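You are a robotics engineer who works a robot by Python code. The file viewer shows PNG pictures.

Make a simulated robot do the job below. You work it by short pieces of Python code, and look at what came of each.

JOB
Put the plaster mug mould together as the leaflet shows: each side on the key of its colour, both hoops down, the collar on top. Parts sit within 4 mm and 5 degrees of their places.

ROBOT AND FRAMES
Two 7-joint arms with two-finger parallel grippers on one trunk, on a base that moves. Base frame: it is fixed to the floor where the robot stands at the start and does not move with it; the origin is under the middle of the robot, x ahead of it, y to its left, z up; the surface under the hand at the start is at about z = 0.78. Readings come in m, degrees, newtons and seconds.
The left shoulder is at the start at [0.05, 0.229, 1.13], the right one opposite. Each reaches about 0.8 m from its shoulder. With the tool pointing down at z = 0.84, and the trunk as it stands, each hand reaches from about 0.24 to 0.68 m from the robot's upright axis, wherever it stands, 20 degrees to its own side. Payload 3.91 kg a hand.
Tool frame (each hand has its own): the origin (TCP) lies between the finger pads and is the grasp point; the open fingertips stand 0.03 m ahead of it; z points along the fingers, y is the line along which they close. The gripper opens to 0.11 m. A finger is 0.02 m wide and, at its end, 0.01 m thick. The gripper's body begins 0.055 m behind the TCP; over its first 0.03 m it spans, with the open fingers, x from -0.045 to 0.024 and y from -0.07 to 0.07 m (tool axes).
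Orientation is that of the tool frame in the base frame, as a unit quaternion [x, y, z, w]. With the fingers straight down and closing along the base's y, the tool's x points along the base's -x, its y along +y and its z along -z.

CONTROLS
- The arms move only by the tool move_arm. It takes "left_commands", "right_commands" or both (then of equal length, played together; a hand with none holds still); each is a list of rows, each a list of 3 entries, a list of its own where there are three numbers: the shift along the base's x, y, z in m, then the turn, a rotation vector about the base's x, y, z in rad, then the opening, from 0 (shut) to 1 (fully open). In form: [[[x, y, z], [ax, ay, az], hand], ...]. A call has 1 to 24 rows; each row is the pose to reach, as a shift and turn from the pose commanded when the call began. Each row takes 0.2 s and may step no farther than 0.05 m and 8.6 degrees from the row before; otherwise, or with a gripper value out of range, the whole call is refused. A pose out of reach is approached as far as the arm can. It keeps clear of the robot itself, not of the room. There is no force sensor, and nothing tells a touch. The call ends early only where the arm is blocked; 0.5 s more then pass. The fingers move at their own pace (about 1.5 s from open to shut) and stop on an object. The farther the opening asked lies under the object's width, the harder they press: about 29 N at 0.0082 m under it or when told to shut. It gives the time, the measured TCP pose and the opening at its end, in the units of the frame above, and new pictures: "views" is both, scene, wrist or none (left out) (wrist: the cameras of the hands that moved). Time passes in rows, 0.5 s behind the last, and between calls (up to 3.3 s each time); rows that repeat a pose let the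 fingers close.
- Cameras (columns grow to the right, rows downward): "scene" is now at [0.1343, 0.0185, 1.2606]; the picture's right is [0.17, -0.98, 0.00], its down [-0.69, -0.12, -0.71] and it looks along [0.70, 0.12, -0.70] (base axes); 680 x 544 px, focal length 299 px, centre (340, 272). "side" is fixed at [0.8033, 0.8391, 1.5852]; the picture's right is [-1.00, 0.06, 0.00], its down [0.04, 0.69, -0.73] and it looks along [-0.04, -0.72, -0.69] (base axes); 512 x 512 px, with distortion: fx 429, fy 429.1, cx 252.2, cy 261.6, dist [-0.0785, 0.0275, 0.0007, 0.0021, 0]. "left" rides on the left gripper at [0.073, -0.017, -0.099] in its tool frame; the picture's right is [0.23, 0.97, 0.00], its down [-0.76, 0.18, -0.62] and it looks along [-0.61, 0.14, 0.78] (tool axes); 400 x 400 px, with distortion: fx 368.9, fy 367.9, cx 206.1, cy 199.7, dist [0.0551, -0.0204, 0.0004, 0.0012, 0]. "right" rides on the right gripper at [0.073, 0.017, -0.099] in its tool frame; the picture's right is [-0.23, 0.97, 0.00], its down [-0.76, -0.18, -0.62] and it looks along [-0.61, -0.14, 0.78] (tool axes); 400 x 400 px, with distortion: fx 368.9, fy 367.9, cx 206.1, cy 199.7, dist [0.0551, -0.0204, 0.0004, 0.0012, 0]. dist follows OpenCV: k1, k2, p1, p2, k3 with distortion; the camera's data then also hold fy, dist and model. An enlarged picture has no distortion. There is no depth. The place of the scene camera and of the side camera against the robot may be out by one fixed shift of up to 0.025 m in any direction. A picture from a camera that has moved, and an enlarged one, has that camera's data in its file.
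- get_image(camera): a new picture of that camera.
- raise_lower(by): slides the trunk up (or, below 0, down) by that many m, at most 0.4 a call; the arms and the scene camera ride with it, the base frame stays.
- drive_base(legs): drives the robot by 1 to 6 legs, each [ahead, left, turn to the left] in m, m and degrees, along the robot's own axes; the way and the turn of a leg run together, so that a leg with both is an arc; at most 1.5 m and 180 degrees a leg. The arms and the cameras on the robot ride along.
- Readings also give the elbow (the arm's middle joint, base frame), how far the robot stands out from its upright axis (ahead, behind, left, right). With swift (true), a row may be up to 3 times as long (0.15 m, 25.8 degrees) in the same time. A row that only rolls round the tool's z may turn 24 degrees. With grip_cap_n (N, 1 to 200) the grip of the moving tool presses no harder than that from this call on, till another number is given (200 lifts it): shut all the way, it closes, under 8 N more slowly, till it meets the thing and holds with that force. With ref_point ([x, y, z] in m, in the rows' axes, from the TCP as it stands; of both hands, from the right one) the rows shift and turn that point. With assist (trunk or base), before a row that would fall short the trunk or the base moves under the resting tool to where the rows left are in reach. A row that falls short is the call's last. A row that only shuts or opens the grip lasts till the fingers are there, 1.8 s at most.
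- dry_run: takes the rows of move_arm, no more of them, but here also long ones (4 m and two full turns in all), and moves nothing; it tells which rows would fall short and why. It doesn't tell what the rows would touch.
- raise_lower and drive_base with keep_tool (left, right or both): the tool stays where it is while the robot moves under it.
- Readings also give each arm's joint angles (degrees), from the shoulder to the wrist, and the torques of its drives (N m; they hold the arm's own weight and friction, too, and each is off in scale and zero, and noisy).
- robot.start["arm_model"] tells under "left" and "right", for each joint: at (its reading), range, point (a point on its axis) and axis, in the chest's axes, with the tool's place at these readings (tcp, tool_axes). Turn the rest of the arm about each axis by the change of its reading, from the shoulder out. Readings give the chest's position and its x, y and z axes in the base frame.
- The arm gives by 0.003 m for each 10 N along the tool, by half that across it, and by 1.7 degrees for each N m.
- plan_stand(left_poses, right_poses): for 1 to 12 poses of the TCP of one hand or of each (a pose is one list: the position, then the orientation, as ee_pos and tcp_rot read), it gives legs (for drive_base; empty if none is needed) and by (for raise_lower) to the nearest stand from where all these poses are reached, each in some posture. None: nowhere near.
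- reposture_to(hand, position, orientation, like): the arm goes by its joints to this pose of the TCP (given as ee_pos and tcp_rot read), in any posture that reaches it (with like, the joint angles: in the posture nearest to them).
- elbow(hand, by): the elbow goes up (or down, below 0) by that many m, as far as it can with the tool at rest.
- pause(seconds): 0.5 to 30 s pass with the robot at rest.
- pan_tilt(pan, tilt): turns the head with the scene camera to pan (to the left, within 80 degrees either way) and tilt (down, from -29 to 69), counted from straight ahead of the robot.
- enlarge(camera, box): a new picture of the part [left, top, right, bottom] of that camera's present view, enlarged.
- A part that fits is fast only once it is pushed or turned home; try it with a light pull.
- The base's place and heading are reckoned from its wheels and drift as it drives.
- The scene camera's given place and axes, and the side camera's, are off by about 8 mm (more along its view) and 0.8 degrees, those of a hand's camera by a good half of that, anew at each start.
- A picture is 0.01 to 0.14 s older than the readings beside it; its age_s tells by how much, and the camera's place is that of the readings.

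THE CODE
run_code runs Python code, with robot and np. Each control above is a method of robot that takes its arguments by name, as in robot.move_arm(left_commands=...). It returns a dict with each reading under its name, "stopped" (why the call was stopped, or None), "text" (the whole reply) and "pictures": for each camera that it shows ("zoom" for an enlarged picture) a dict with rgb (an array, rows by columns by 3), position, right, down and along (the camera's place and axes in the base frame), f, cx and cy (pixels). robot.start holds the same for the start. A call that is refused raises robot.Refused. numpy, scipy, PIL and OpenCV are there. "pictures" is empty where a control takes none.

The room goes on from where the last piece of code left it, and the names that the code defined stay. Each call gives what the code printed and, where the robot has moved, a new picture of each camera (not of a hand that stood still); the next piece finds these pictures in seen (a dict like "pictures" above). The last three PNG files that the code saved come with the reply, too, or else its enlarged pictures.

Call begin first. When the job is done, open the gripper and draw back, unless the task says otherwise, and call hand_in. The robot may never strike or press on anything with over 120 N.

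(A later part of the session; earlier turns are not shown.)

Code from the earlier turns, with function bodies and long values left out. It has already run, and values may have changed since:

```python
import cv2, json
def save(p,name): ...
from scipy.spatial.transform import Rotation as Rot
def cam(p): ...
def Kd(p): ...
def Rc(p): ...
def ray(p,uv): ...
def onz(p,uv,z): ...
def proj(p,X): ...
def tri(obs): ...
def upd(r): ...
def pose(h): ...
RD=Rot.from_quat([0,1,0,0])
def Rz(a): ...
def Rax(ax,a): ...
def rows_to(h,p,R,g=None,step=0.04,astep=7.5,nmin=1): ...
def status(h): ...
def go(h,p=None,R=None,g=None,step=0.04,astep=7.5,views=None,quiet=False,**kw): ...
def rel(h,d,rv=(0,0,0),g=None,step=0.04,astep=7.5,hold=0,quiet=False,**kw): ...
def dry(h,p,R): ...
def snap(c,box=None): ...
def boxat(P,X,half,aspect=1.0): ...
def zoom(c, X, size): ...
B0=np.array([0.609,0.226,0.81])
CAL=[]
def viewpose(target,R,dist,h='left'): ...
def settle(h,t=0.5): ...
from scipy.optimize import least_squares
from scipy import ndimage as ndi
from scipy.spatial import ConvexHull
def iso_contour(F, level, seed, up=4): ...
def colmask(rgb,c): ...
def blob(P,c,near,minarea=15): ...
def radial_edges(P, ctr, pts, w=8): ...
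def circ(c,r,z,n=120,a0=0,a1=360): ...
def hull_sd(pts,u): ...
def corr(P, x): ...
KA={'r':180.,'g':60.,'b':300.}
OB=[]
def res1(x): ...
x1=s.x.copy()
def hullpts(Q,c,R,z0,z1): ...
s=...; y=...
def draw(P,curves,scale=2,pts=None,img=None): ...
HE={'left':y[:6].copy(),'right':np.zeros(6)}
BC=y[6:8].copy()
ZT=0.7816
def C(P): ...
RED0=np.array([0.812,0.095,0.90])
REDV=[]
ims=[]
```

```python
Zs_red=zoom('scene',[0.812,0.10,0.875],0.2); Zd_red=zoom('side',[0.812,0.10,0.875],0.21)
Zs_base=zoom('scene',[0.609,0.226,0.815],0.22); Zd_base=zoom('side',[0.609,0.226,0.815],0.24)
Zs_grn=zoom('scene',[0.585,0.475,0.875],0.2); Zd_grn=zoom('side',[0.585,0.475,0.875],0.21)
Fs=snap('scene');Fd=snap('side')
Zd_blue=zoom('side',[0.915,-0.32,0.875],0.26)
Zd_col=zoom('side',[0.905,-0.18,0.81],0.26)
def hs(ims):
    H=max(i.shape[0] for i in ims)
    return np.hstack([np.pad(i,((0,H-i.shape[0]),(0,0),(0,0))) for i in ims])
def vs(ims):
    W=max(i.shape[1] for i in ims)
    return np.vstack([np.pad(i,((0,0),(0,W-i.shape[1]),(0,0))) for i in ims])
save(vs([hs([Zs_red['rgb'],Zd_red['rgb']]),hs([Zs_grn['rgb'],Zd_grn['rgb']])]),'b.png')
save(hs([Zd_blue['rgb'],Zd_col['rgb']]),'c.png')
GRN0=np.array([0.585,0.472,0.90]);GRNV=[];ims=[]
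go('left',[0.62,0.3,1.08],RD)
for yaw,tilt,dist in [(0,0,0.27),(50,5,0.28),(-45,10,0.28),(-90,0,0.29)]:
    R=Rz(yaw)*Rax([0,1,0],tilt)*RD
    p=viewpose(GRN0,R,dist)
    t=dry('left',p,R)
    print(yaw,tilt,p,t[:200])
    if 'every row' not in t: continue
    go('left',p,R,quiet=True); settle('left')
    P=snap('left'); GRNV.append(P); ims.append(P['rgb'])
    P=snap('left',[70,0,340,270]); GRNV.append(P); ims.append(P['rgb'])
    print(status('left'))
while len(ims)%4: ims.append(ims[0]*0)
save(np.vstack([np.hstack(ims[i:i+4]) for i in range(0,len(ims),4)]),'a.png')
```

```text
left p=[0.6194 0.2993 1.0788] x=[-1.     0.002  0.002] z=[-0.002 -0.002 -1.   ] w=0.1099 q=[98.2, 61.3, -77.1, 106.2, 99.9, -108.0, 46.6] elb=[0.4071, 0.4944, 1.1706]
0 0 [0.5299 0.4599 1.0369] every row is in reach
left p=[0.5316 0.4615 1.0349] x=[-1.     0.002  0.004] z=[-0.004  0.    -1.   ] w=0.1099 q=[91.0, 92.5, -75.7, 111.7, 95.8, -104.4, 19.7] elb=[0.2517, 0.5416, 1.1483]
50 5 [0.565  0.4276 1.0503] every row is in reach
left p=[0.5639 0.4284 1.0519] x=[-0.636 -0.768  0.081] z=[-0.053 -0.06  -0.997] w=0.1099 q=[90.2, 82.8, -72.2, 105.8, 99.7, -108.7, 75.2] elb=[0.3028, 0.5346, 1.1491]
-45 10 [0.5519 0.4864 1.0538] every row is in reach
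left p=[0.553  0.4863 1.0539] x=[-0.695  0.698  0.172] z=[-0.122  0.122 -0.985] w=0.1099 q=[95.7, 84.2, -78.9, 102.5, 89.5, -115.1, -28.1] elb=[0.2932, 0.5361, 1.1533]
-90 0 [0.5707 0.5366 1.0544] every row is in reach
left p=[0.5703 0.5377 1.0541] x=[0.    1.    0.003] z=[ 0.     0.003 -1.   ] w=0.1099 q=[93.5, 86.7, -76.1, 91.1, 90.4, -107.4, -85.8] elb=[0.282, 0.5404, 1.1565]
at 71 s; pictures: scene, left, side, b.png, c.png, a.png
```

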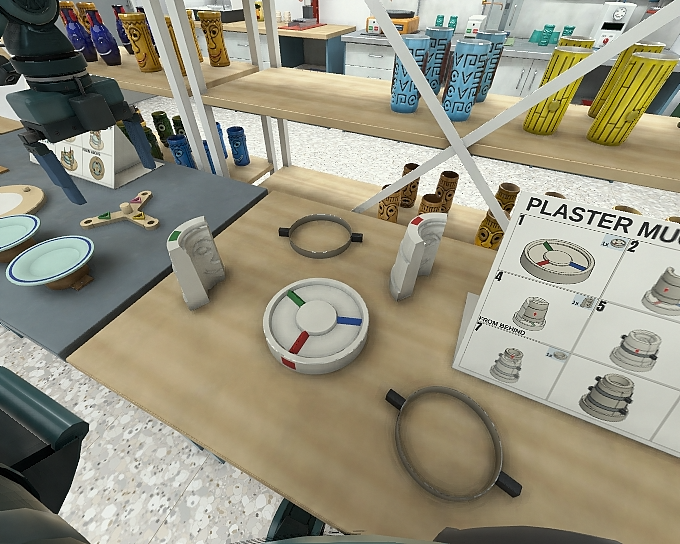

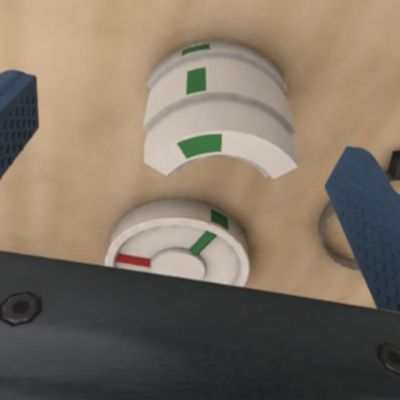

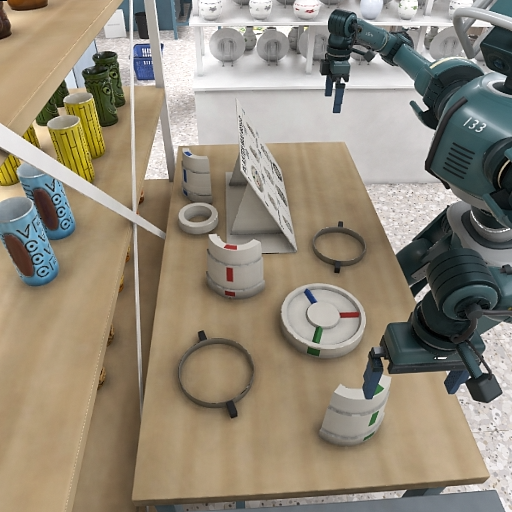

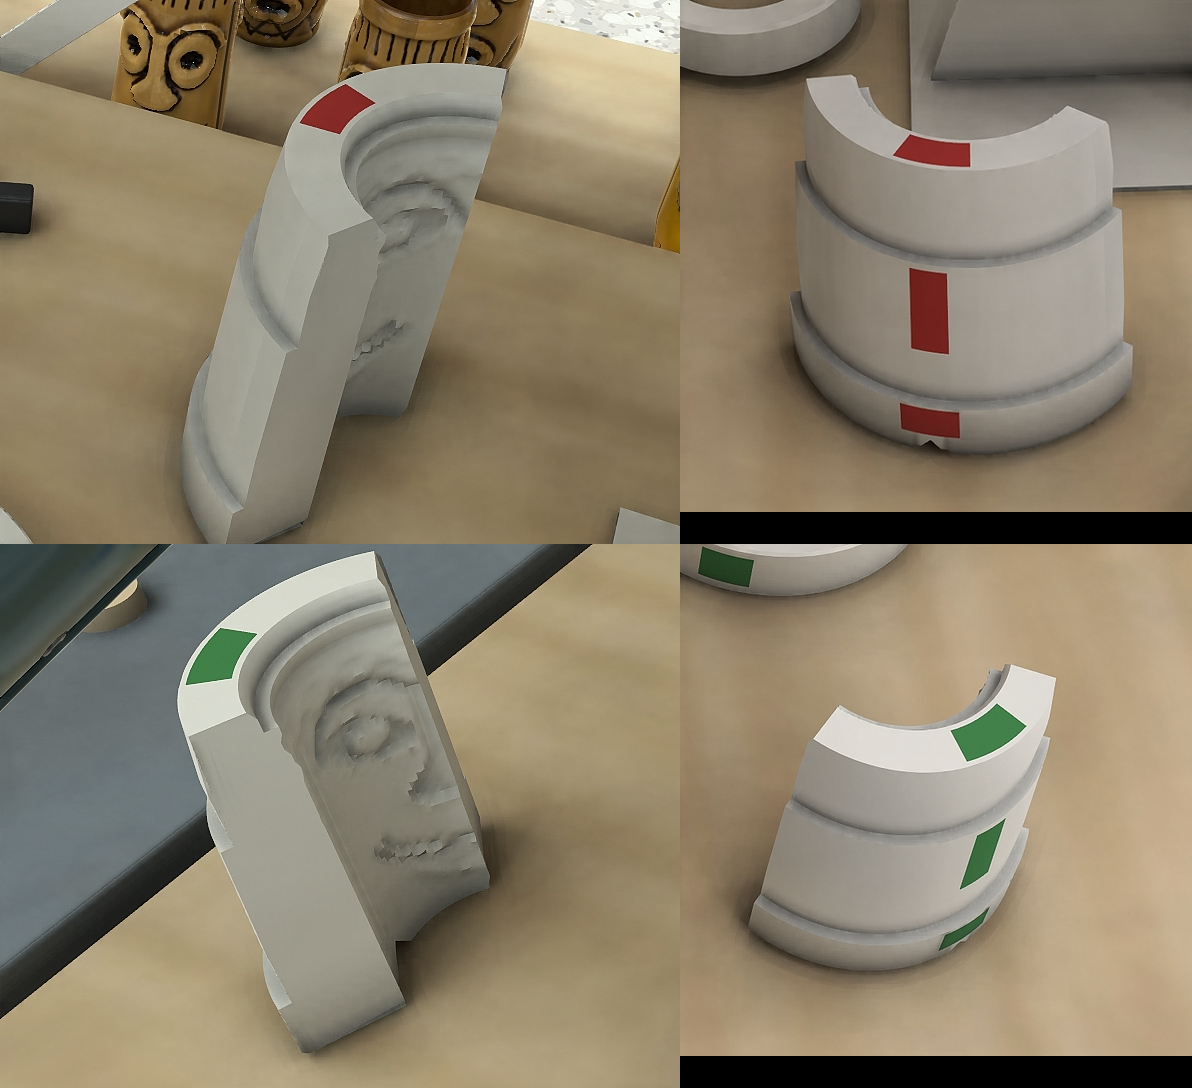

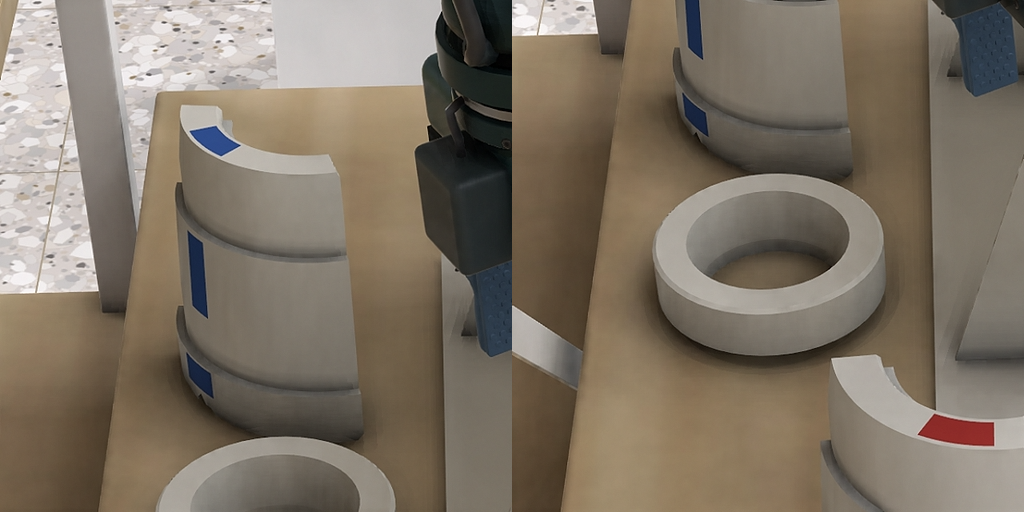

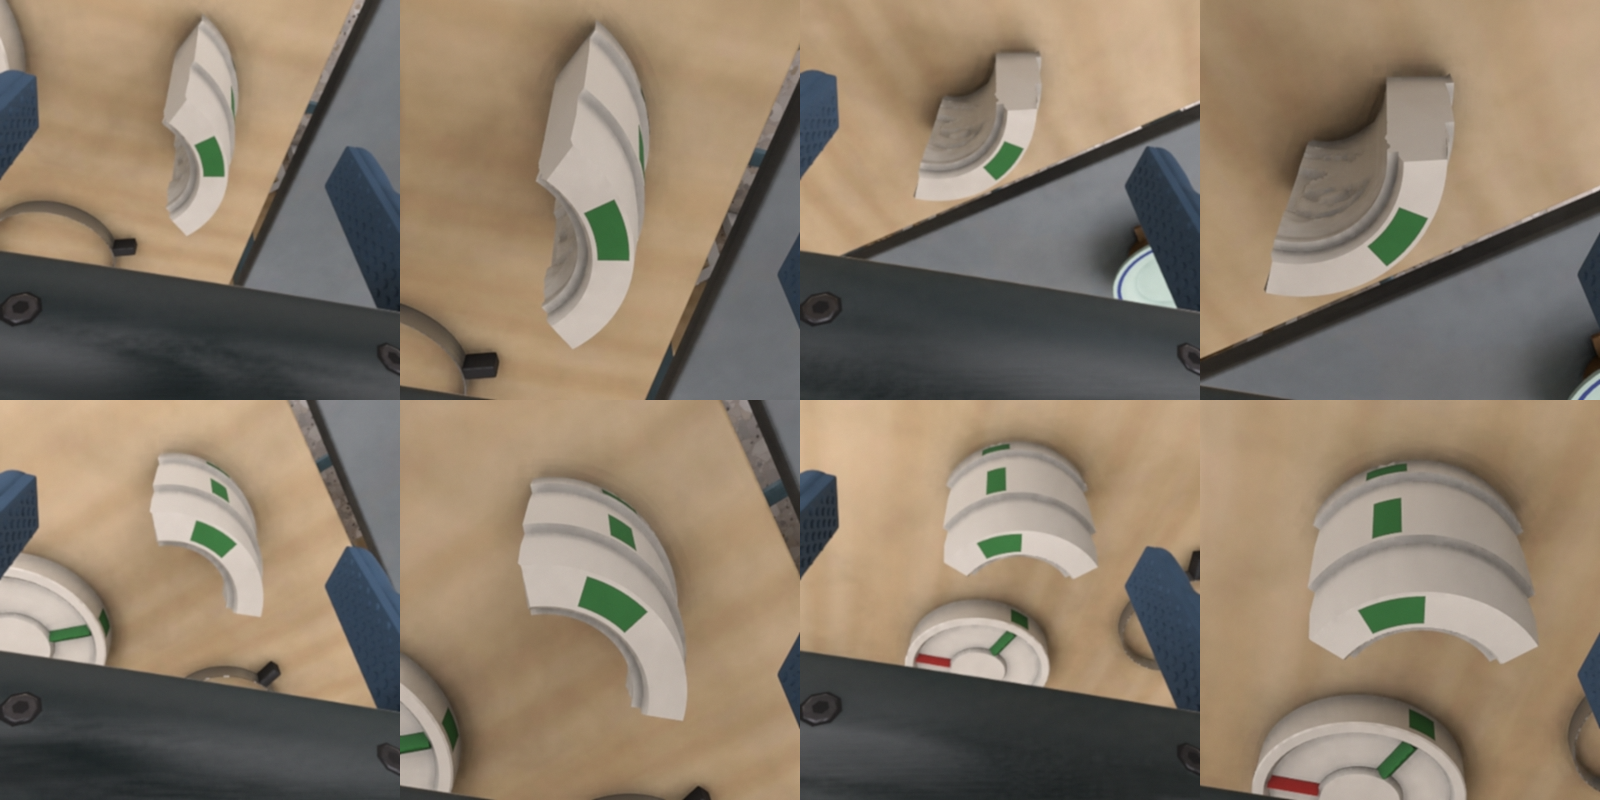

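```python
def quad(P,c,near):
    f=P['rgb'].astype(float)
    r,g,b=f[...,0],f[...,1],f[...,2]
    F={'r':r-(g+b)/2,'g':g-(r+b)/2,'b':b-(r+g)/2}[c]
    ce=blob(P,c,np.array(near))[1]
    m=colmask(P['rgb'],c); lab,_=ndi.label(m); m=lab==lab[int(round(ce[1])),int(round(ce[0]))]
    vin=np.median(F[ndi.binary_erosion(m,iterations=2)]) if ndi.binary_erosion(m,iterations=2).any() else np.median(F[m])
    ring=ndi.binary_dilation(m,iterations=4)&~ndi.binary_dilation(m,iterations=2)
    vout=np.median(F[ring])
    F=np.where(ndi.binary_dilation(m,iterations=3),F,vout)
    con=iso_contour(F,(vin+vout)/2,ce)
    M=cv2.moments(con.astype(np.float32))
    return np.array([M['m10'],M['m01']])/M['m00'],con
obs=[]
def add(P,off,**k):
    for n,u in k.items(): obs.append((P,n,np.array(u,float)-off,1.0))
def addc(P,off,n,c,u):
    obs.append((P,n,quad(P,c,np.array(u,float)-off)[0],2.5))
add(Zd_red,(680,0),rOB=(807,78),rIB=(853,75),rIA=(1067,106),rOA=(1105,121),rp1=(970,143),rp2=(970,166),rp3=(893,155),rp4=(910,135))
addc(Zd_red,(680,0),'rT','r',(935,150)); addc(Zd_red,(680,0),'rW','r',(930,310)); addc(Zd_red,(680,0),'rL','r',(930,420))
add(Zs_red,(0,0),rOA=(329,234),rIA=(373,217),rOB=(505,68),rIB=(501,97),rp2=(301,123),rp1=(338,133),rp4=(375,103),rp3=(345,84))
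addc(Zs_red,(0,0),'rT','r',(338,110))
add(REDV[1],(400,0),rp1=(620,217),rp2=(649,225),rp3=(614,276),rp4=(592,260),rOB=(498,312),rOA=(629,83)); addc(REDV[1],(400,0),'rT','r',(620,245))
add(REDV[3],(1200,0),rp1=(1412,186),rp2=(1443,171),rp3=(1460,238),rp4=(1428,239),rOB=(1405,345),rIB=(1377,314)); addc(REDV[3],(1200,0),'rT','r',(1437,208))
add(REDV[5],(400,400),rp2=(594,580),rp1=(584,605),rp4=(629,631),rp3=(650,610),rOB=(679,711),rIB=(640,706),rOA=(457,589),rIA=(487,621)); addc(REDV[5],(400,400),'rT','r',(615,605)); addc(REDV[5],(400,400),'rW','r',(632,517))
add(REDV[7],(1200,400),rp1=(1425,621),rp2=(1448,638),rp3=(1395,673),rp4=(1384,649),rOB=(1265,668),rOA=(1496,507),rIA=(1451,520)); addc(REDV[7],(1200,400),'rT','r',(1415,647))
add(Zd_grn,(680,544),gOB=(813,740),gIB=(839,706),gIA=(1010,664),gOA=(1056,678),gp1=(997,703),gp2=(1026,726),gp3=(968,761),gp4=(951,730))
addc(Zd_grn,(680,544),'gT','g',(987,732)); addc(Zd_grn,(680,544),'gW','g',(983,855)); addc(Zd_grn,(680,544),'gL','g',(965,928))
add(Zs_grn,(0,544),gOA=(189,736),gIA=(247,712),gOB=(373,551),gIB=(377,583),gp2=(186,684),gp1=(231,680),gp4=(257,633),gp3=(220,628)); addc(Zs_grn,(0,544),'gT','g',(220,657))
add(GRNV[1],(400,0),gp1=(584,213),gp2=(615,200),gp3=(629,260),gp4=(598,260),gOB=(573,348),gIB=(547,317)); addc(GRNV[1],(400,0),'gT','g',(608,232))
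add(GRNV[3],(1200,0),gp1=(1401,208),gp2=(1427,218),gp3=(1388,266),gp4=(1368,246),gOB=(1267,292),gOA=(1447,159),gIA=(1404,161)); addc(GRNV[3],(1200,0),'gT','g',(1397,236))
add(GRNV[5],(400,400),gp2=(586,576),gp1=(578,605),gp4=(626,632),gp3=(647,611),gOB=(684,720),gIB=(644,714),gOA=(519,564),gIA=(531,606)); addc(GRNV[5],(400,400),'gT','g',(612,605)); addc(GRNV[5],(400,400),'gW','g',(622,532))
add(GRNV[7],(1200,400),gp2=(1358,610),gp1=(1376,634),gp4=(1424,623),gp3=(1425,597),gOB=(1538,646),gIB=(1501,664),gOA=(1309,639),gIA=(1343,659)); addc(GRNV[7],(1200,400),'gT','g',(1395,614)); addc(GRNV[7],(1200,400),'gW','g',(1387,518))
names=sorted(set(o[1] for o in obs))
X0={n:tri([(C(o[0]),o[2]) for o in obs if o[1]==n and (o[0]['cam']=='left' or n in('rW','rL','gL'))])[0] if n not in('rL','gL') else None for n in names}
names=[n for n in names if X0[n] is not None]; obs=[o for o in obs if o[1] in names]
KEYA={'r':180+y[10],'g':60+y[11],'b':300+y[12]}
def keypt(c,bc=None):
    bc=BC if bc is None else bc
    a=np.radians(KEYA[c]); return np.array([bc[0]+0.0631*np.cos(a),bc[1]+0.0631*np.sin(a),0.8115])
kobs=[]
for P in (Zs_base,Zd_base):
    for c in 'rgb': kobs.append((P,c,blob(P,c,proj(P,keypt(c)+[0,0,0.018])[0],200)[1]))
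def CC(P,x):
    return corr(P,{'left':x[:6],'scene':x[6:12],'side':x[12:18]}[P['cam']])
BE={}
def resB(x):
    X=x[18:].reshape(-1,3); out=[]
    for P,n,u,w in obs: out+=list(w*(proj(CC(P,x),X[names.index(n)])[0]-u))
    for P,c,u in kobs: out+=list(0.4*(proj(CC(P,x),keypt(c))[0]-u))
    for P in (Zs_base,Zd_base):
        if P['cam'] in BE: out+=list(0.3*hull_sd(hullpts(CC(P,x),BC,0.0993,ZT,0.8171),BE[P['cam']]))
    return np.r_[out,(x[:3]-HE['left'][:3])/0.0003,(x[3:6]-HE['left'][3:])/0.001,x[6:9]/0.02,x[9:12]/0.015,x[12:15]/0.02,x[15:18]/0.015]
x=np.r_[HE['left'],np.zeros(12),np.concatenate([X0[n] for n in names])]
for it in range(3):
    s=least_squares(resB,x,x_scale=0.001,loss='soft_l1',f_scale=2); x=s.x
    print(x[:18].reshape(3,6),np.std(s.fun))
    for P in (Zs_base,Zd_base):
        hp=hullpts(CC(P,x),BC,0.0993,ZT,0.8171); BE[P['cam']]=radial_edges(P,hp.mean(0),hp,8)
xB=x.copy(); XP=dict(zip(names,x[18:].reshape(-1,3)))
for n in names: print(n,XP[n])
for c,P,o in (('scene',Zs_base,6),('side',Zd_base,12)): print(c,Rc(P)@x[o:o+3])
e={}
for P,n,u,w in obs: e.setdefault((P['cam'],round(P['st']['time_s'],1),n[0]),[]).append(proj(CC(P,x),XP[n])[0]-u)
for k,v in e.items(): print(k,np.mean(v,0),np.std(v))
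save(hs([draw(CC(P,x),[circ(BC,0.0993,ZT),circ(BC,0.0993,0.8171),circ(BC,0.088,0.8171),circ(BC,0.085,0.8071),circ(BC,0.036,0.814)],1) for P in (Zs_base,Zd_base)]),'a.png')
```

```text
[[ 0.0043  0.0066  0.0015  0.0002  0.002  -0.0005]
 [-0.0082  0.0064  0.0115  0.0049  0.0212 -0.0062]
 [-0.0092 -0.0051  0.004  -0.012   0.002  -0.0034]] 1.5801295802403763
[[ 0.0043  0.0071  0.0016  0.0006  0.0019  0.    ]
 [-0.009  -0.0048  0.009  -0.0146  0.0232 -0.0085]
 [-0.0121 -0.0056  0.0023 -0.0116  0.005  -0.0046]] 1.388815500754814
[[ 0.0043  0.0072  0.0016  0.0007  0.0019  0.    ]
 [-0.0088 -0.0071  0.0085 -0.0185  0.023  -0.0089]
 [-0.0123 -0.0058  0.0022 -0.0116  0.0052 -0.0047]] 1.3938323265545958
gIA [0.5655 0.4536 0.9375]
gIB [0.6395 0.4672 0.9353]
gOA [0.5486 0.4608 0.9376]
gOB [0.6533 0.4822 0.9362]
gT [0.5832 0.4834 0.937 ]
gW [0.5751 0.4998 0.8656]
gp1 [0.5759 0.471  0.9372]
gp2 [0.5673 0.4815 0.9374]
gp3 [0.5945 0.495  0.9371]
gp4 [0.5978 0.4818 0.9372]
rIA [0.7638 0.0871 0.9366]
rIB [0.8484 0.0621 0.936 ]
rOA [0.7491 0.0976 0.937 ]
rOB [0.8683 0.0642 0.9358]
rT [0.8172 0.1122 0.9361]
rW [0.8219 0.1305 0.8664]
rp1 [0.8035 0.108  0.9364]
rp2 [0.8043 0.1212 0.9361]
rp3 [0.8337 0.1133 0.936 ]
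rp4 [0.8271 0.1014 0.9358]
scene [ 0.0062  0.0127 -0.001 ]
side [ 0.012  -0.0063  0.0027]
('side', 58.5, 'r') [-0.1571 -0.3125] 1.1234775080249855
('scene', 58.5, 'r') [-0.5447  0.2204] 0.9499284165122905
('left', 50.2, 'r') [-0.3494 -1.2045] 0.6786226443425708
('left', 52.5, 'r') [0.0882 0.1783] 1.1265101562911817
('left', 54.6, 'r') [0.673  1.7106] 1.5271411429549169
('left', 58.5, 'r') [1.044  0.2667] 0.8816012538320536
('side', 58.5, 'g') [-0.0509 -0.0101] 0.515535292994706
('scene', 58.5, 'g') [ 0.0981 -0.4208] 1.2146105360406023
('left', 62.4, 'g') [0.4386 1.6915] 1.4044358429032517
('left', 65.2, 'g') [-0.6542 -0.791 ] 0.6951523205093589
('left', 68.8, 'g') [-0.1578  0.2077] 1.047363645434167
('left', 71.1, 'g') [-1.5403 -1.1054] 1.2018059651230357
at 71 s; pictures: a.png
```

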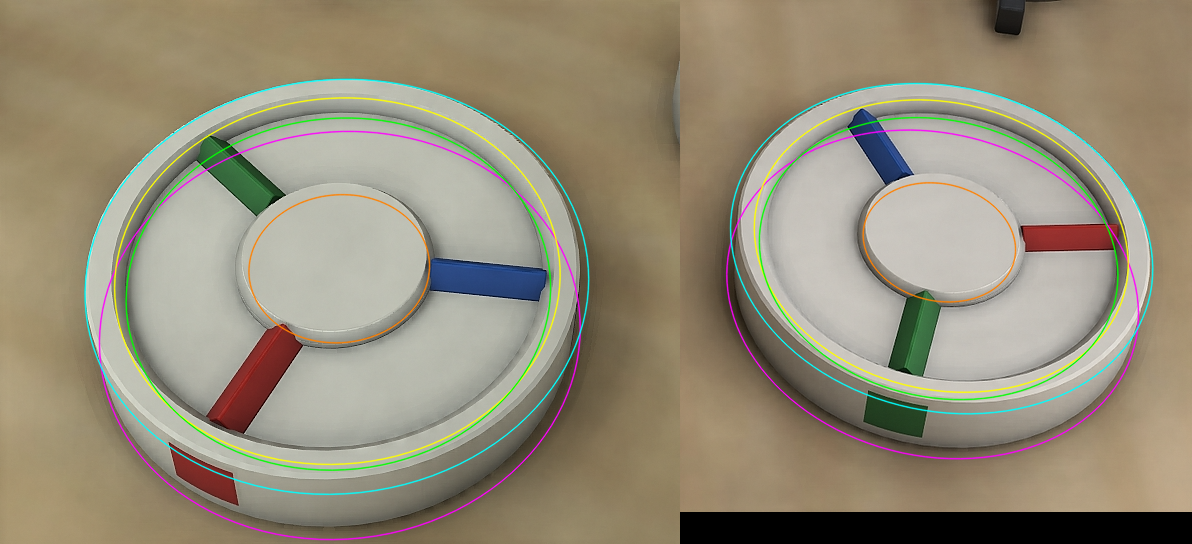

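```python
def edge_find(P,u,n,w,sig=1.0,mode='mag',thr=1.0):
    # u: points, n: unit normals; returns found points, ok mask
    f=P['rgb'].astype(float); s=np.arange(-w,w+.01,0.25)
    t=np.c_[-n[:,1],n[:,0]]; G=0
    H,W=f.shape[:2]
    for k in (-1.5,0,1.5):
        q=u[:,None,:]+s[None,:,None]*n[:,None,:]+k*t[:,None,:]
        G=G+np.stack([ndi.map_coordinates(f[...,c],[q[...,1],q[...,0]],order=1,mode='nearest') for c in range(3)],-1)/3
    g=ndi.gaussian_filter1d(G,sig*4,axis=1,order=1,mode='nearest')*4
    m={'mag':np.linalg.norm(g,axis=2),'up':g.sum(2)/1.73,'down':-g.sum(2)/1.73}[mode]
    i=m.argmax(1); ok=(i>1)&(i<len(s)-2)&(m.max(1)>thr)&(u[:,0]>2)&(u[:,1]>2)&(u[:,0]<W-3)&(u[:,1]<H-3)
    return u+s[i][:,None]*n,ok
def normals(u):
    t=np.gradient(u,axis=0); t/=np.linalg.norm(t,axis=1,keepdims=True)+1e-9
    return np.c_[t[:,1],-t[:,0]]
im1=cv2.resize(Zs_base['rgb'],None,fx=2,fy=2,interpolation=cv2.INTER_CUBIC)[120:1088,140:1220]
save(im1,'a.png')
im2=cv2.resize(Zd_base['rgb'],None,fx=2.4,fy=2.4,interpolation=cv2.INTER_CUBIC)[168:1128,96:1176]
save(im2,'b.png')
```

```text
at 71 s; pictures: a.png, b.png
```

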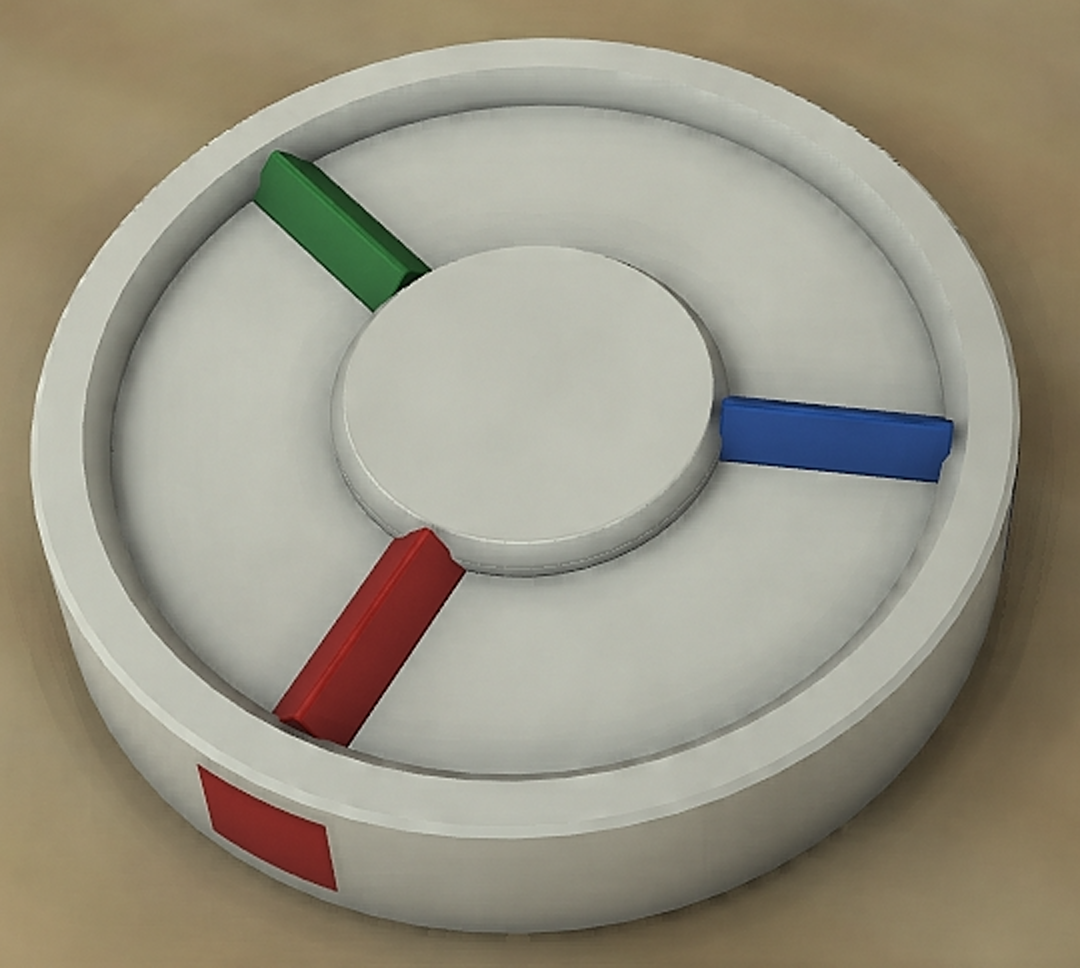

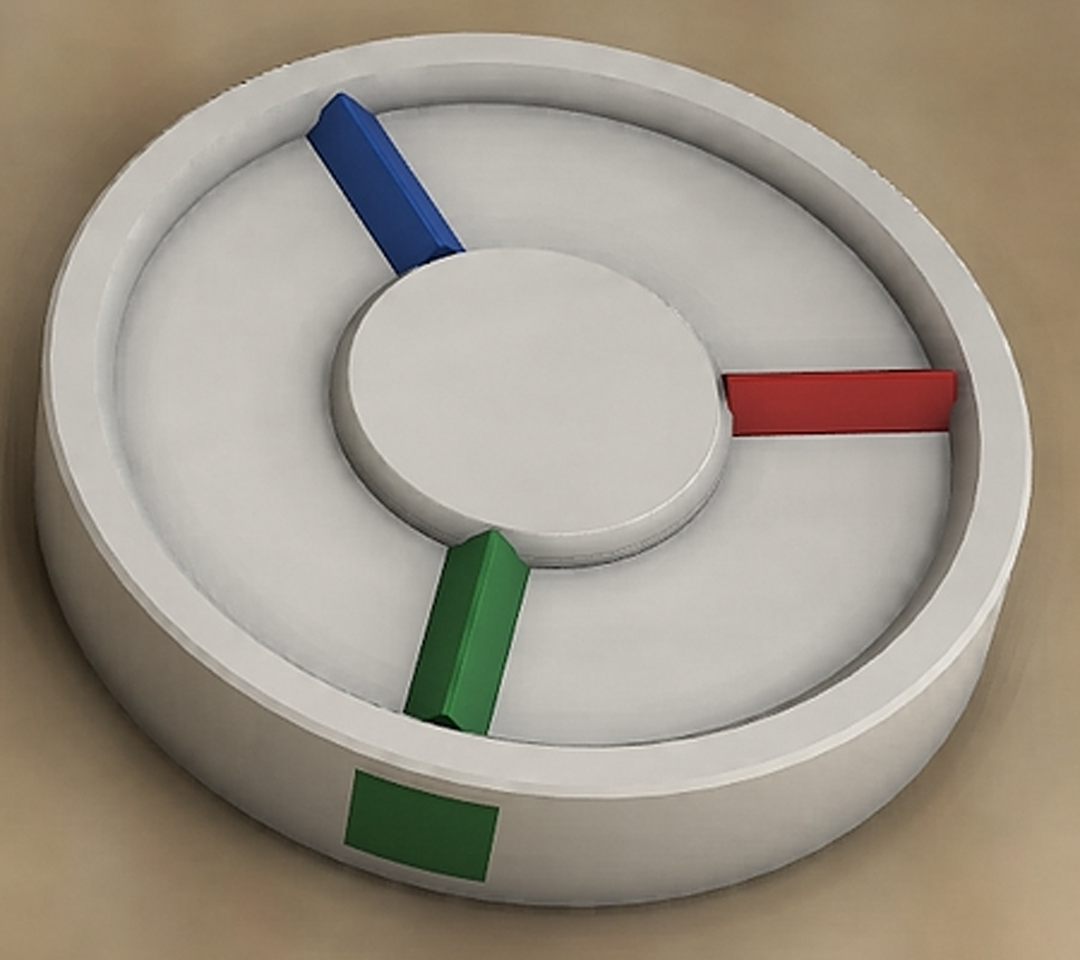

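```python
def cdist(Q,pts3,u):
    c=proj(Q,pts3); a=c[:-1]; d=c[1:]-a; L2=(d*d).sum(1)+1e-12
    t=np.clip(((u[:,None,:]-a)*d).sum(2)/L2,0,1); e=u[:,None,:]-(a+t[...,None]*d)
    i=(e*e).sum(2).argmin(1); e=e[np.arange(len(u)),i]; dd=d[i]/np.sqrt(L2[i])[:,None]
    return e[:,0]*dd[:,1]-e[:,1]*dd[:,0]
fs=lambda L:(np.array(L,float)+[140.5,120.5])/2-0.5
fd=lambda L:(np.array(L,float)+[96.5,168.5])/2.4-0.5
cob=[(Zs_base,0,fs([(82,440),(540,66),(968,420),(500,780)])),(Zs_base,1,fs([(110,450),(540,105),(944,410)])),(Zs_base,2,fs([(344,400),(535,246),(713,385),(520,542)])),(Zs_base,3,fs([(332,415),(525,576),(729,400)])),(Zs_base,4,fs([(31,460),(1019,420),(490,837)])),(Zs_base,5,fs([(520,934)])),(Zs_base,6,fs([(545,38),(492,826)])),
(Zd_base,0,fd([(490,62),(981,450),(590,746)])),(Zd_base,1,fd([(116,380),(500,104),(951,450)])),(Zd_base,2,fd([(349,375),(520,249),(721,410),(555,533)])),(Zd_base,3,fd([(331,390),(560,568)])),(Zd_base,4,fd([(43,370),(1032,460),(600,797)])),(Zd_base,5,fd([(590,906)])),(Zd_base,6,fd([(480,33),(598,786)]))]
rob=[(Zs_base,'g',fs([(411,274),(277,152)])),(Zs_base,'b',fs([(726,400),(952,423)])),(Zs_base,'r',fs([(426,529),(293,714)])),(Zd_base,'b',fd([(443,247),(341,94)])),(Zd_base,'r',fd([(726,377),(955,373)])),(Zd_base,'g',fd([(493,531),(447,714)]))]
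nX=len(names)*3
def unpackB(x):
    b=x[18+nX:]
    return dict(bc=b[:2],ka=dict(zip('rgb',b[2:5]*100)),kr=b[5],kz=b[6],r0=b[7],r1=b[8],rz=b[9],bias=b[10]*1000,cs=b[11:].reshape(-1,2))
def resC(x,parts=False):
    X=x[18:18+nX].reshape(-1,3); B=unpackB(x); bc=B['bc']; cs=B['cs']; o1=[];o2=[];o3=[];o4=[]
    QQ={}
    def Q(P):
        if id(P) not in QQ: QQ[id(P)]=CC(P,x)
        return QQ[id(P)]
    for P,n,u,w in obs: o1+=list((0.4 if P['cam']=='left' else 0.8)*w*(proj(Q(P),X[names.index(n)])[0]-u))
    kp=lambda c,r,z:[bc[0]+r*np.cos(np.radians(B['ka'][c])),bc[1]+r*np.sin(np.radians(B['ka'][c])),z]
    for P,o in zip(CAL,OB):
        for c in 'rgb': o2+=list(proj(Q(P),kp(c,B['kr'],B['kz']))[0]-o['k'][c])
        u=proj(Q(P),np.r_[circ(bc,cs[4,0],cs[4,1],60),circ(bc,cs[4,0],cs[5,1],60),circ(bc,*cs[6],60)])
        o3+=list(0.3*(hull_sd(u,o['e'][::3])-B['bias']))
    for P,i,u in cob: o4+=list(1.5*cdist(Q(P),circ(bc,*cs[i],181),u))
    for P,c,u in rob: o4+=list((proj(Q(P),[kp(c,B['r0'],B['rz']),kp(c,B['r1'],B['rz'])])-u).ravel())
    pr=np.r_[x[:3]/0.004,x[3:6]/0.006,x[6:9]/0.02,x[9:12]/0.012,x[12:15]/0.02,x[15:18]/0.012,(cs[5,0]-cs[4,0])/0.0001,(cs[3,1]-cs[1,1])/0.0002,(cs[6,1]-cs[0,1])/0.0002,B['bias']]
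    if parts: return [np.std(o) for o in (o1,o2,o3,o4)]
    return np.r_[o1,o2,o3,o4,pr]
x=np.r_[xB,BC,1.782,0.685,2.88,0.063,0.812,0.04,0.085,0.817,0,0.088,0.82,0.085,0.808,0.036,0.816,0.039,0.808,0.098,0.818,0.098,0.784,0.097,0.82]
import time;t0=time.time()
s=least_squares(resC,x,x_scale=0.001,loss='soft_l1',f_scale=2,max_nfev=15); x=s.x; print(time.time()-t0)
print(x[:18].reshape(3,6),resC(x,True)); print(unpackB(x)); xC=x.copy()
XP=dict(zip(names,x[18:18+nX].reshape(-1,3)))
for n in names: print(n,XP[n])
B=unpackB(x)
save(hs([draw(CC(P,x),[circ(B['bc'],*c) for c in B['cs']],1) for P in (Zs_base,Zd_base)]),'a.png')
```

```text
42.943169355392456
[[ 0.0037  0.0043  0.0086  0.0026  0.0055 -0.008 ]
 [ 0.0016  0.0083  0.0155  0.0035  0.0059 -0.0091]
 [-0.0078  0.0094  0.0091  0.0001  0.0007 -0.0086]] [np.float64(0.6129484069854517), np.float64(0.6852012048240712), np.float64(0.19351740042002566), np.float64(0.5978852109973041)]
{'bc': array([0.6119, 0.2227]), 'ka': {'r': np.float64(178.5475802835425), 'g': np.float64(68.6987457958178), 'b': np.float64(288.8861255172372)}, 'kr': np.float64(0.06105991039035139), 'kz': np.float64(0.8121584455714451), 'r0': np.float64(0.038098848211492495), 'r1': np.float64(0.08266293128830902), 'rz': np.float64(0.8196322500627021), 'bias': np.float64(0.33720640887313735), 'cs': array([[0.0859, 0.8195],
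       [0.0817, 0.8117],
       [0.036 , 0.8182],
       [0.0391, 0.8117],
       [0.0959, 0.8179],
       [0.0959, 0.7829],
       [0.0946, 0.8195]])}
gIA [0.5658 0.4534 0.9316]
gIB [0.639  0.4682 0.9307]
gOA [0.549  0.4604 0.9316]
gOB [0.6526 0.4829 0.9315]
gT [0.5831 0.4835 0.9318]
gW [0.575  0.4994 0.8614]
gp1 [0.5759 0.4709 0.9316]
gp2 [0.5673 0.4814 0.9321]
gp3 [0.5942 0.4951 0.9321]
gp4 [0.5976 0.4819 0.9322]
rIA [0.7642 0.0867 0.9307]
rIB [0.8489 0.0633 0.9306]
rOA [0.7497 0.097  0.931 ]
rOB [0.8677 0.0654 0.931 ]
rT [0.8171 0.1123 0.9308]
rW [0.8217 0.1298 0.861 ]
rp1 [0.8034 0.1081 0.9311]
rp2 [0.8039 0.121  0.9308]
rp3 [0.8333 0.1136 0.9308]
rp4 [0.8268 0.1015 0.9306]
at 71 s; pictures: a.png
```

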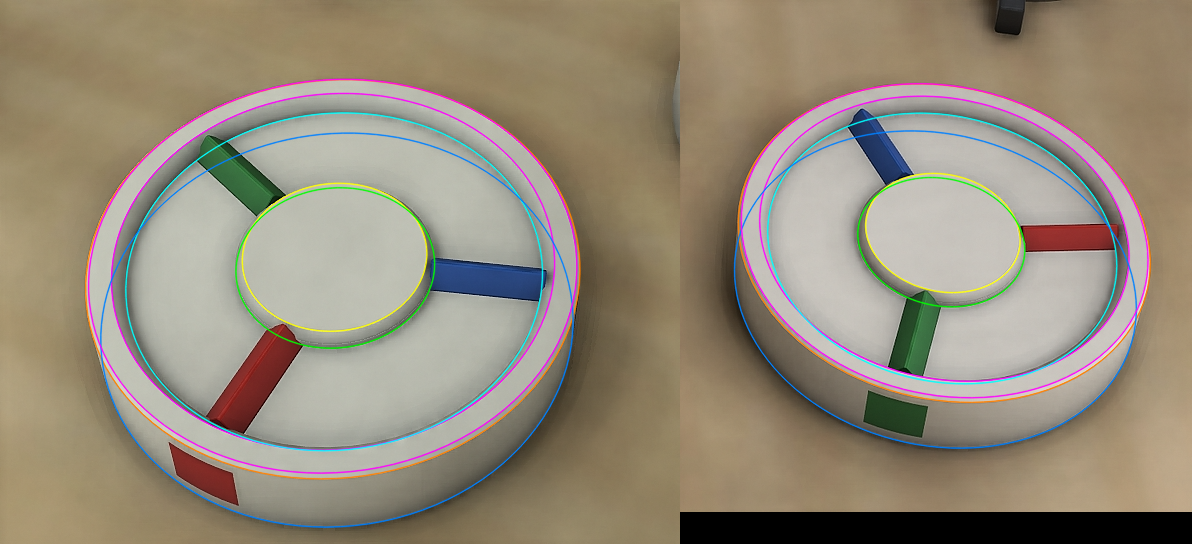

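```python
HE['left']=xC[:6].copy(); HE['scene']=xC[6:12].copy(); HE['side']=xC[12:18].copy()
BC=B['bc'].copy(); KEYA=dict(B['ka'])
def servo(h,p,R,n=2,tol=0.0006,atol=0.25,quiet=False):
    for i in range(n):
        p0,R0=pose(h); e=np.array(p)-p0; rv=(R*R0.inv()).as_rotvec()
        if np.linalg.norm(e)<tol and np.degrees(np.linalg.norm(rv))<atol: break
        rel(h,e,rv,hold=1,quiet=True)
    if not quiet:
        p0,R0=pose(h); print('err mm',(np.array(p)-p0)*1000,'deg',np.degrees((R*R0.inv()).as_rotvec())); print(status(h))
def fingers(P,h='left',st=None):
    st=P['st'] if st is None else st
    p=np.array(st[h+'_ee_pos']);R=Rot.from_quat(st[h+'_tcp_rot']);w=st[h+'_grip_width']/2
    out=[]
    for s in (1,-1):
        out.append(p+R.apply([[0.01,s*w,-0.02],[0.01,s*w,0.03],[0.01,s*(w+0.01),0.03],[-0.01,s*(w+0.01),0.03],[-0.01,s*w,0.03],[-0.01,s*w,-0.02]]))
        out.append(p+R.apply([[0.01,s*w,0.03],[-0.01,s*w,0.03]]))
    return out
go('left',[0.60,0.35,1.06],Rz(-30)*RD,g=0.4)
go('left',[0.612,0.24,1.0],Rz(20)*RD)
go('left',[0.612,0.24,0.88],Rz(20)*RD); settle('left')
FV=[]
def fview(h='left'):
    p,R=pose(h); c=p+R.apply([0,0,0.01])
    Ps=[zoom('scene',c,0.13),zoom('side',c,0.17),snap(h)]
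    FV.append(Ps)
    return hs([draw(C(P),fingers(P,h),1 if P['cam']!=h else 1.3) for P in Ps])
save(fview(),'a.png')
save(hs([cv2.resize(P['rgb'],None,fx=1.5,fy=1.5,interpolation=cv2.INTER_CUBIC) for P in FV[-1][:2]]),'b.png')
```

```text
left p=[0.5991 0.3488 1.0592] x=[-0.865  0.502 -0.004] z=[ 0.003 -0.003 -1.   ] w=0.0436 q=[98.6, 71.0, -80.5, 109.5, 98.7, -105.4, 9.6] elb=[0.3639, 0.5196, 1.1664]
left p=[0.614  0.2385 1.0002] x=[-0.939 -0.344  0.005] z=[-0.007  0.003 -1.   ] w=0.0436 q=[92.0, 56.2, -83.9, 113.2, 94.3, -97.1, 77.2] elb=[0.4337, 0.4779, 1.153]
left p=[0.6121 0.2442 0.8802] x=[-0.939 -0.344  0.005] z=[-0.003 -0.009 -1.   ] w=0.0436 q=[79.0, 56.6, -91.9, 112.1, 80.5, -81.9, 76.0] elb=[0.4281, 0.4791, 1.1145]
at 77 s; pictures: scene, left, side, a.png, b.png
```

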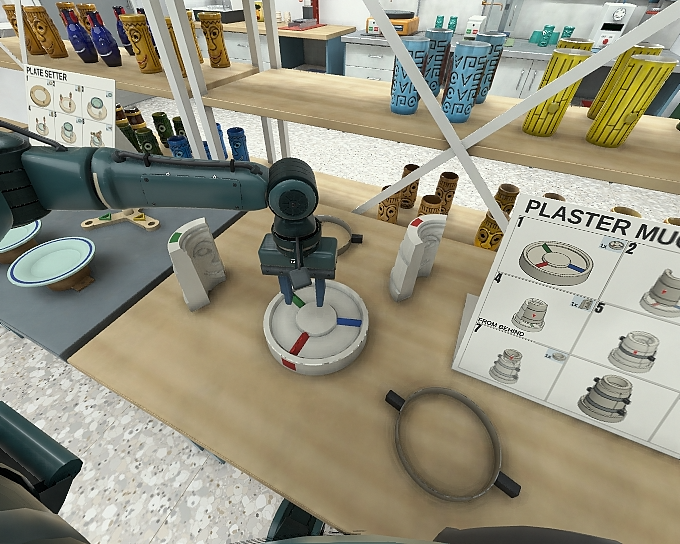

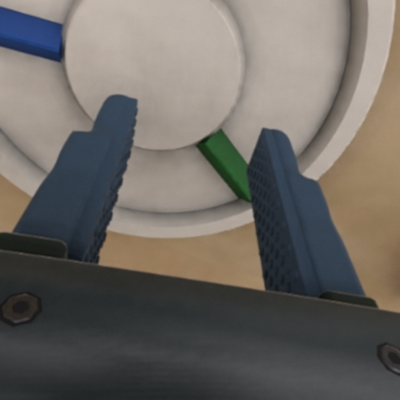

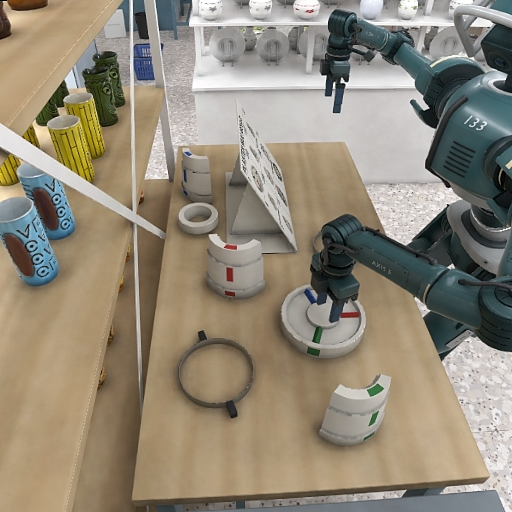

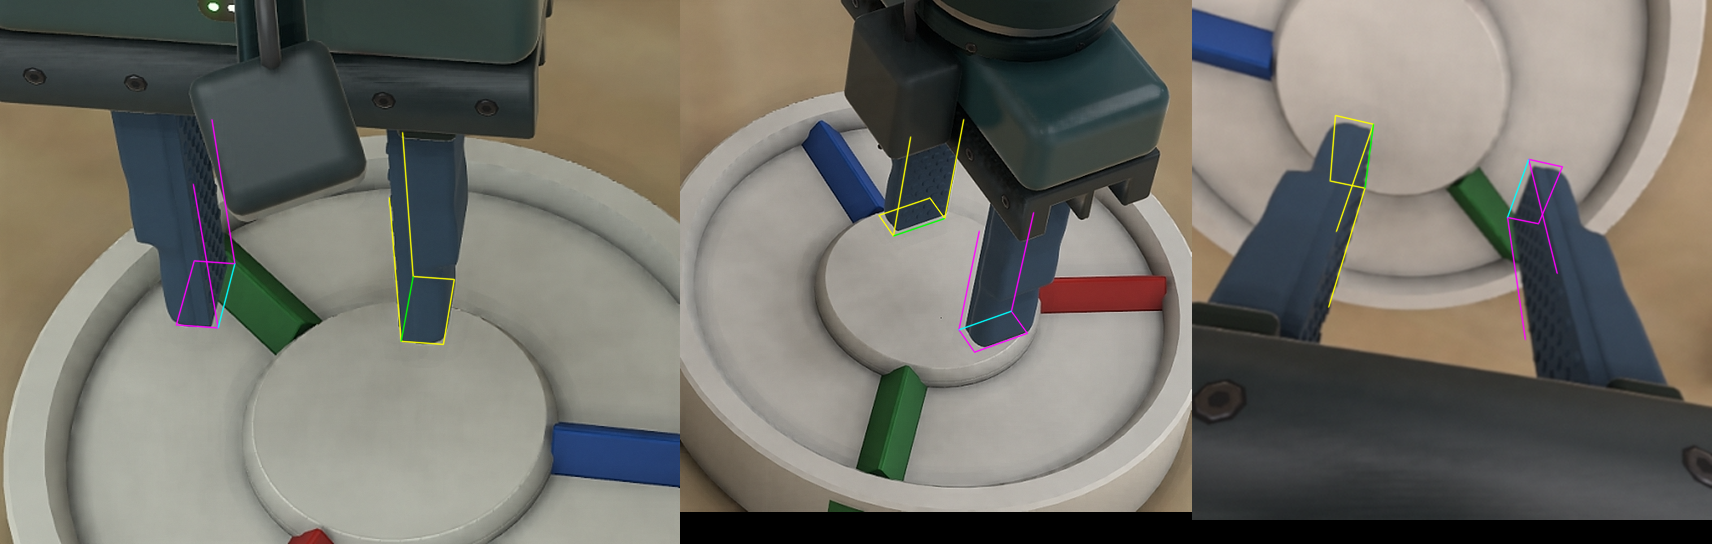

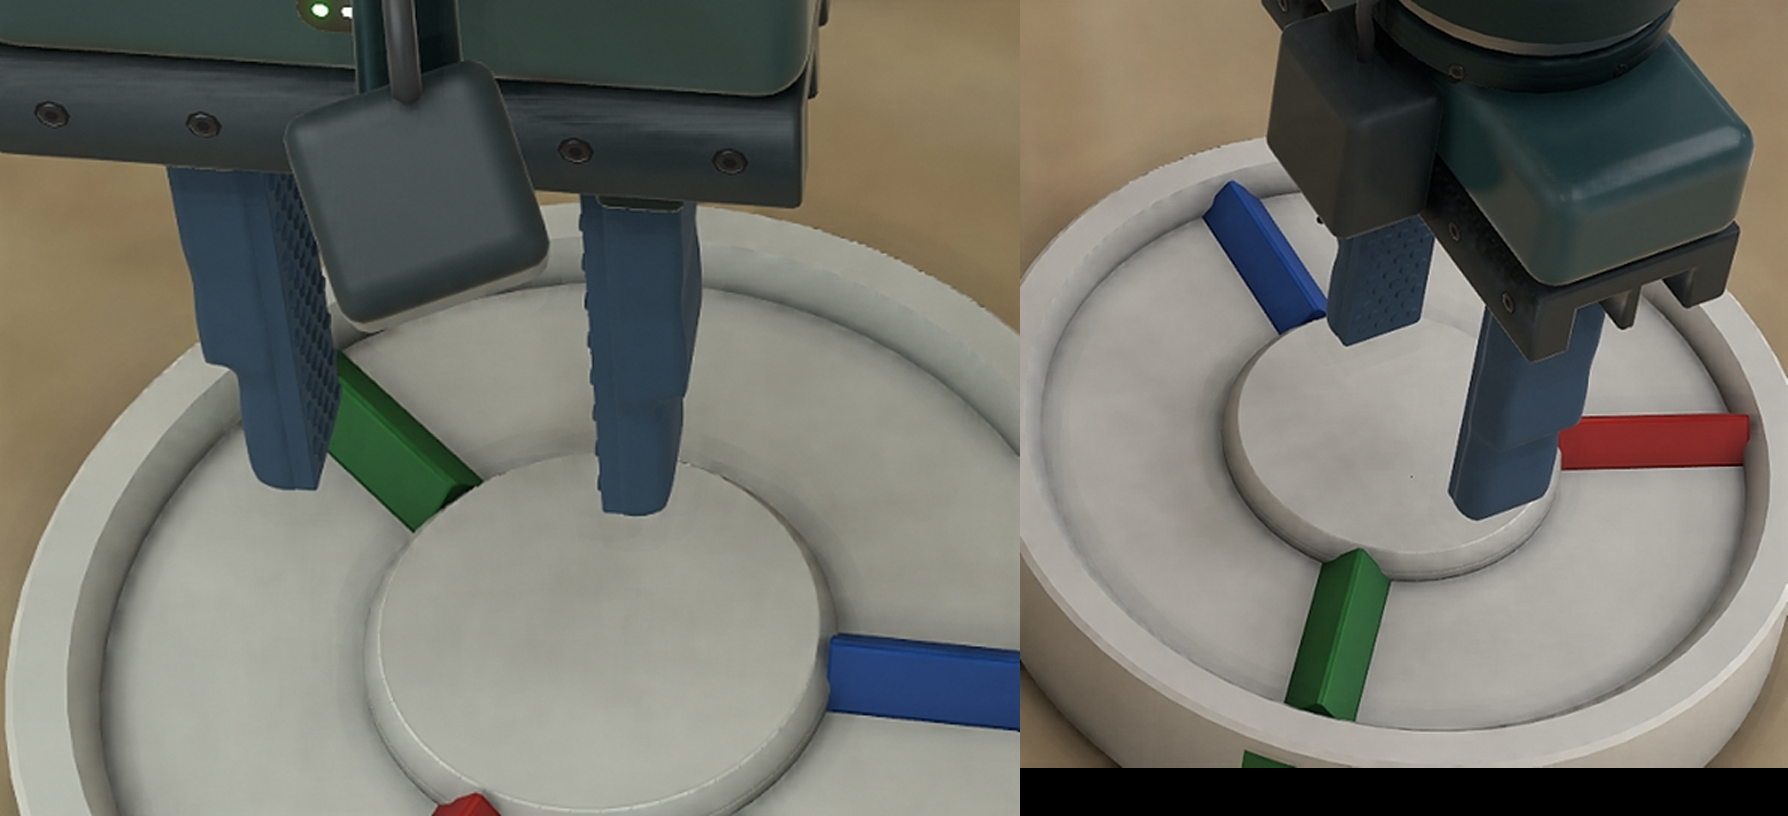

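```python
go('left',[0.612,0.26,1.05],Rz(0)*RD)
def pol(c,r,a): return np.array([c[0]+r*np.cos(np.radians(a)),c[1]+r*np.sin(np.radians(a))])
def resS(x):
    ro,ri,pi_,po,ph=x[:5];out=[]
    for j,k in enumerate('rg'):
        cx,cy,ak,aA,aB=x[5+5*j:10+5*j];c=(cx,cy)
        for n,r,a in (('OA',ro,ak+aA),('IA',ri,ak+aA),('OB',ro,ak+aB),('IB',ri,ak+aB),('p1',pi_,ak+ph),('p2',po,ak+ph),('p3',po,ak-ph),('p4',pi_,ak-ph)):
            out+=list((pol(c,r,a)-XP[k+n][:2])*1000)
    return out
s=least_squares(resS,[0.066,0.048,0.05,0.063,14,0.80,0.055,75,70,-70,0.61,0.43,115,35,-70]); xs=s.x
print(xs[:5],xs[5:10],xs[10:],np.std(s.fun))
SIDE={'r':dict(c=xs[5:7],a=xs[7],A=xs[8],B=xs[9]),'g':dict(c=xs[10:12],a=xs[12],A=xs[13],B=xs[14])}
def onplane(P,uv,c,a):
    v=ray(P,uv);o=np.array(P['position']);n=np.array([-np.sin(np.radians(a)),np.cos(np.radians(a)),0]);c3=np.array([c[0],c[1],0])
    X=o+v*(((c3-o)@n)/(v@n))[:,None]
    return np.c_[(X-c3)@np.array([np.cos(np.radians(a)),np.sin(np.radians(a)),0]),X[:,2]]
def rectify(P,c,a,r0=0.025,r1=0.095,z0=0.772,z1=0.94,k=6000):
    rr,zz=np.meshgrid(np.arange(r0,r1,1/k),np.arange(z1,z0,-1/k))
    X=np.stack([c[0]+rr*np.cos(np.radians(a)),c[1]+rr*np.sin(np.radians(a)),zz],-1)
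    u=proj(P,X.reshape(-1,3)).reshape(*rr.shape,2).astype(np.float32)
    im=cv2.remap(P['rgb'],u[...,0],u[...,1],cv2.INTER_CUBIC)
    for r in np.arange(0.03,r1,0.01):
        xx=int((r-r0)*k); im[::4,xx]=(255,0,0); cv2.putText(im,f'{r*1000:.0f}',(xx,12),0,0.4,(255,255,0),1)
    for z in np.arange(0.78,z1,0.01):
        yy=int((z1-z)*k); im[yy,::4]=(255,0,0); cv2.putText(im,f'{z*1000:.0f}',(0,yy),0,0.4,(255,255,0),1)
    return im
save(hs([rectify(C(Zs_grn),SIDE['g']['c'],SIDE['g']['a']+SIDE['g']['A']),rectify(C(Zs_red),SIDE['r']['c'],SIDE['r']['a']+SIDE['r']['A'])]),'a.png')
```

```text
left p=[0.6095 0.2597 1.0492] x=[-1.     0.006 -0.004] z=[ 0.004  0.008 -1.   ] w=0.0436 q=[96.8, 58.6, -81.1, 112.3, 98.5, -102.3, 54.2] elb=[0.4223, 0.4868, 1.1726]
[ 0.0655  0.0468  0.0493  0.0628 14.0616] [  0.8024   0.0586  74.6012  69.2493 -68.7943] [  0.6084   0.4338 116.9415  38.7351 -68.8017] 0.2599576740677902
at 78 s; pictures: scene, left, side, a.png
```

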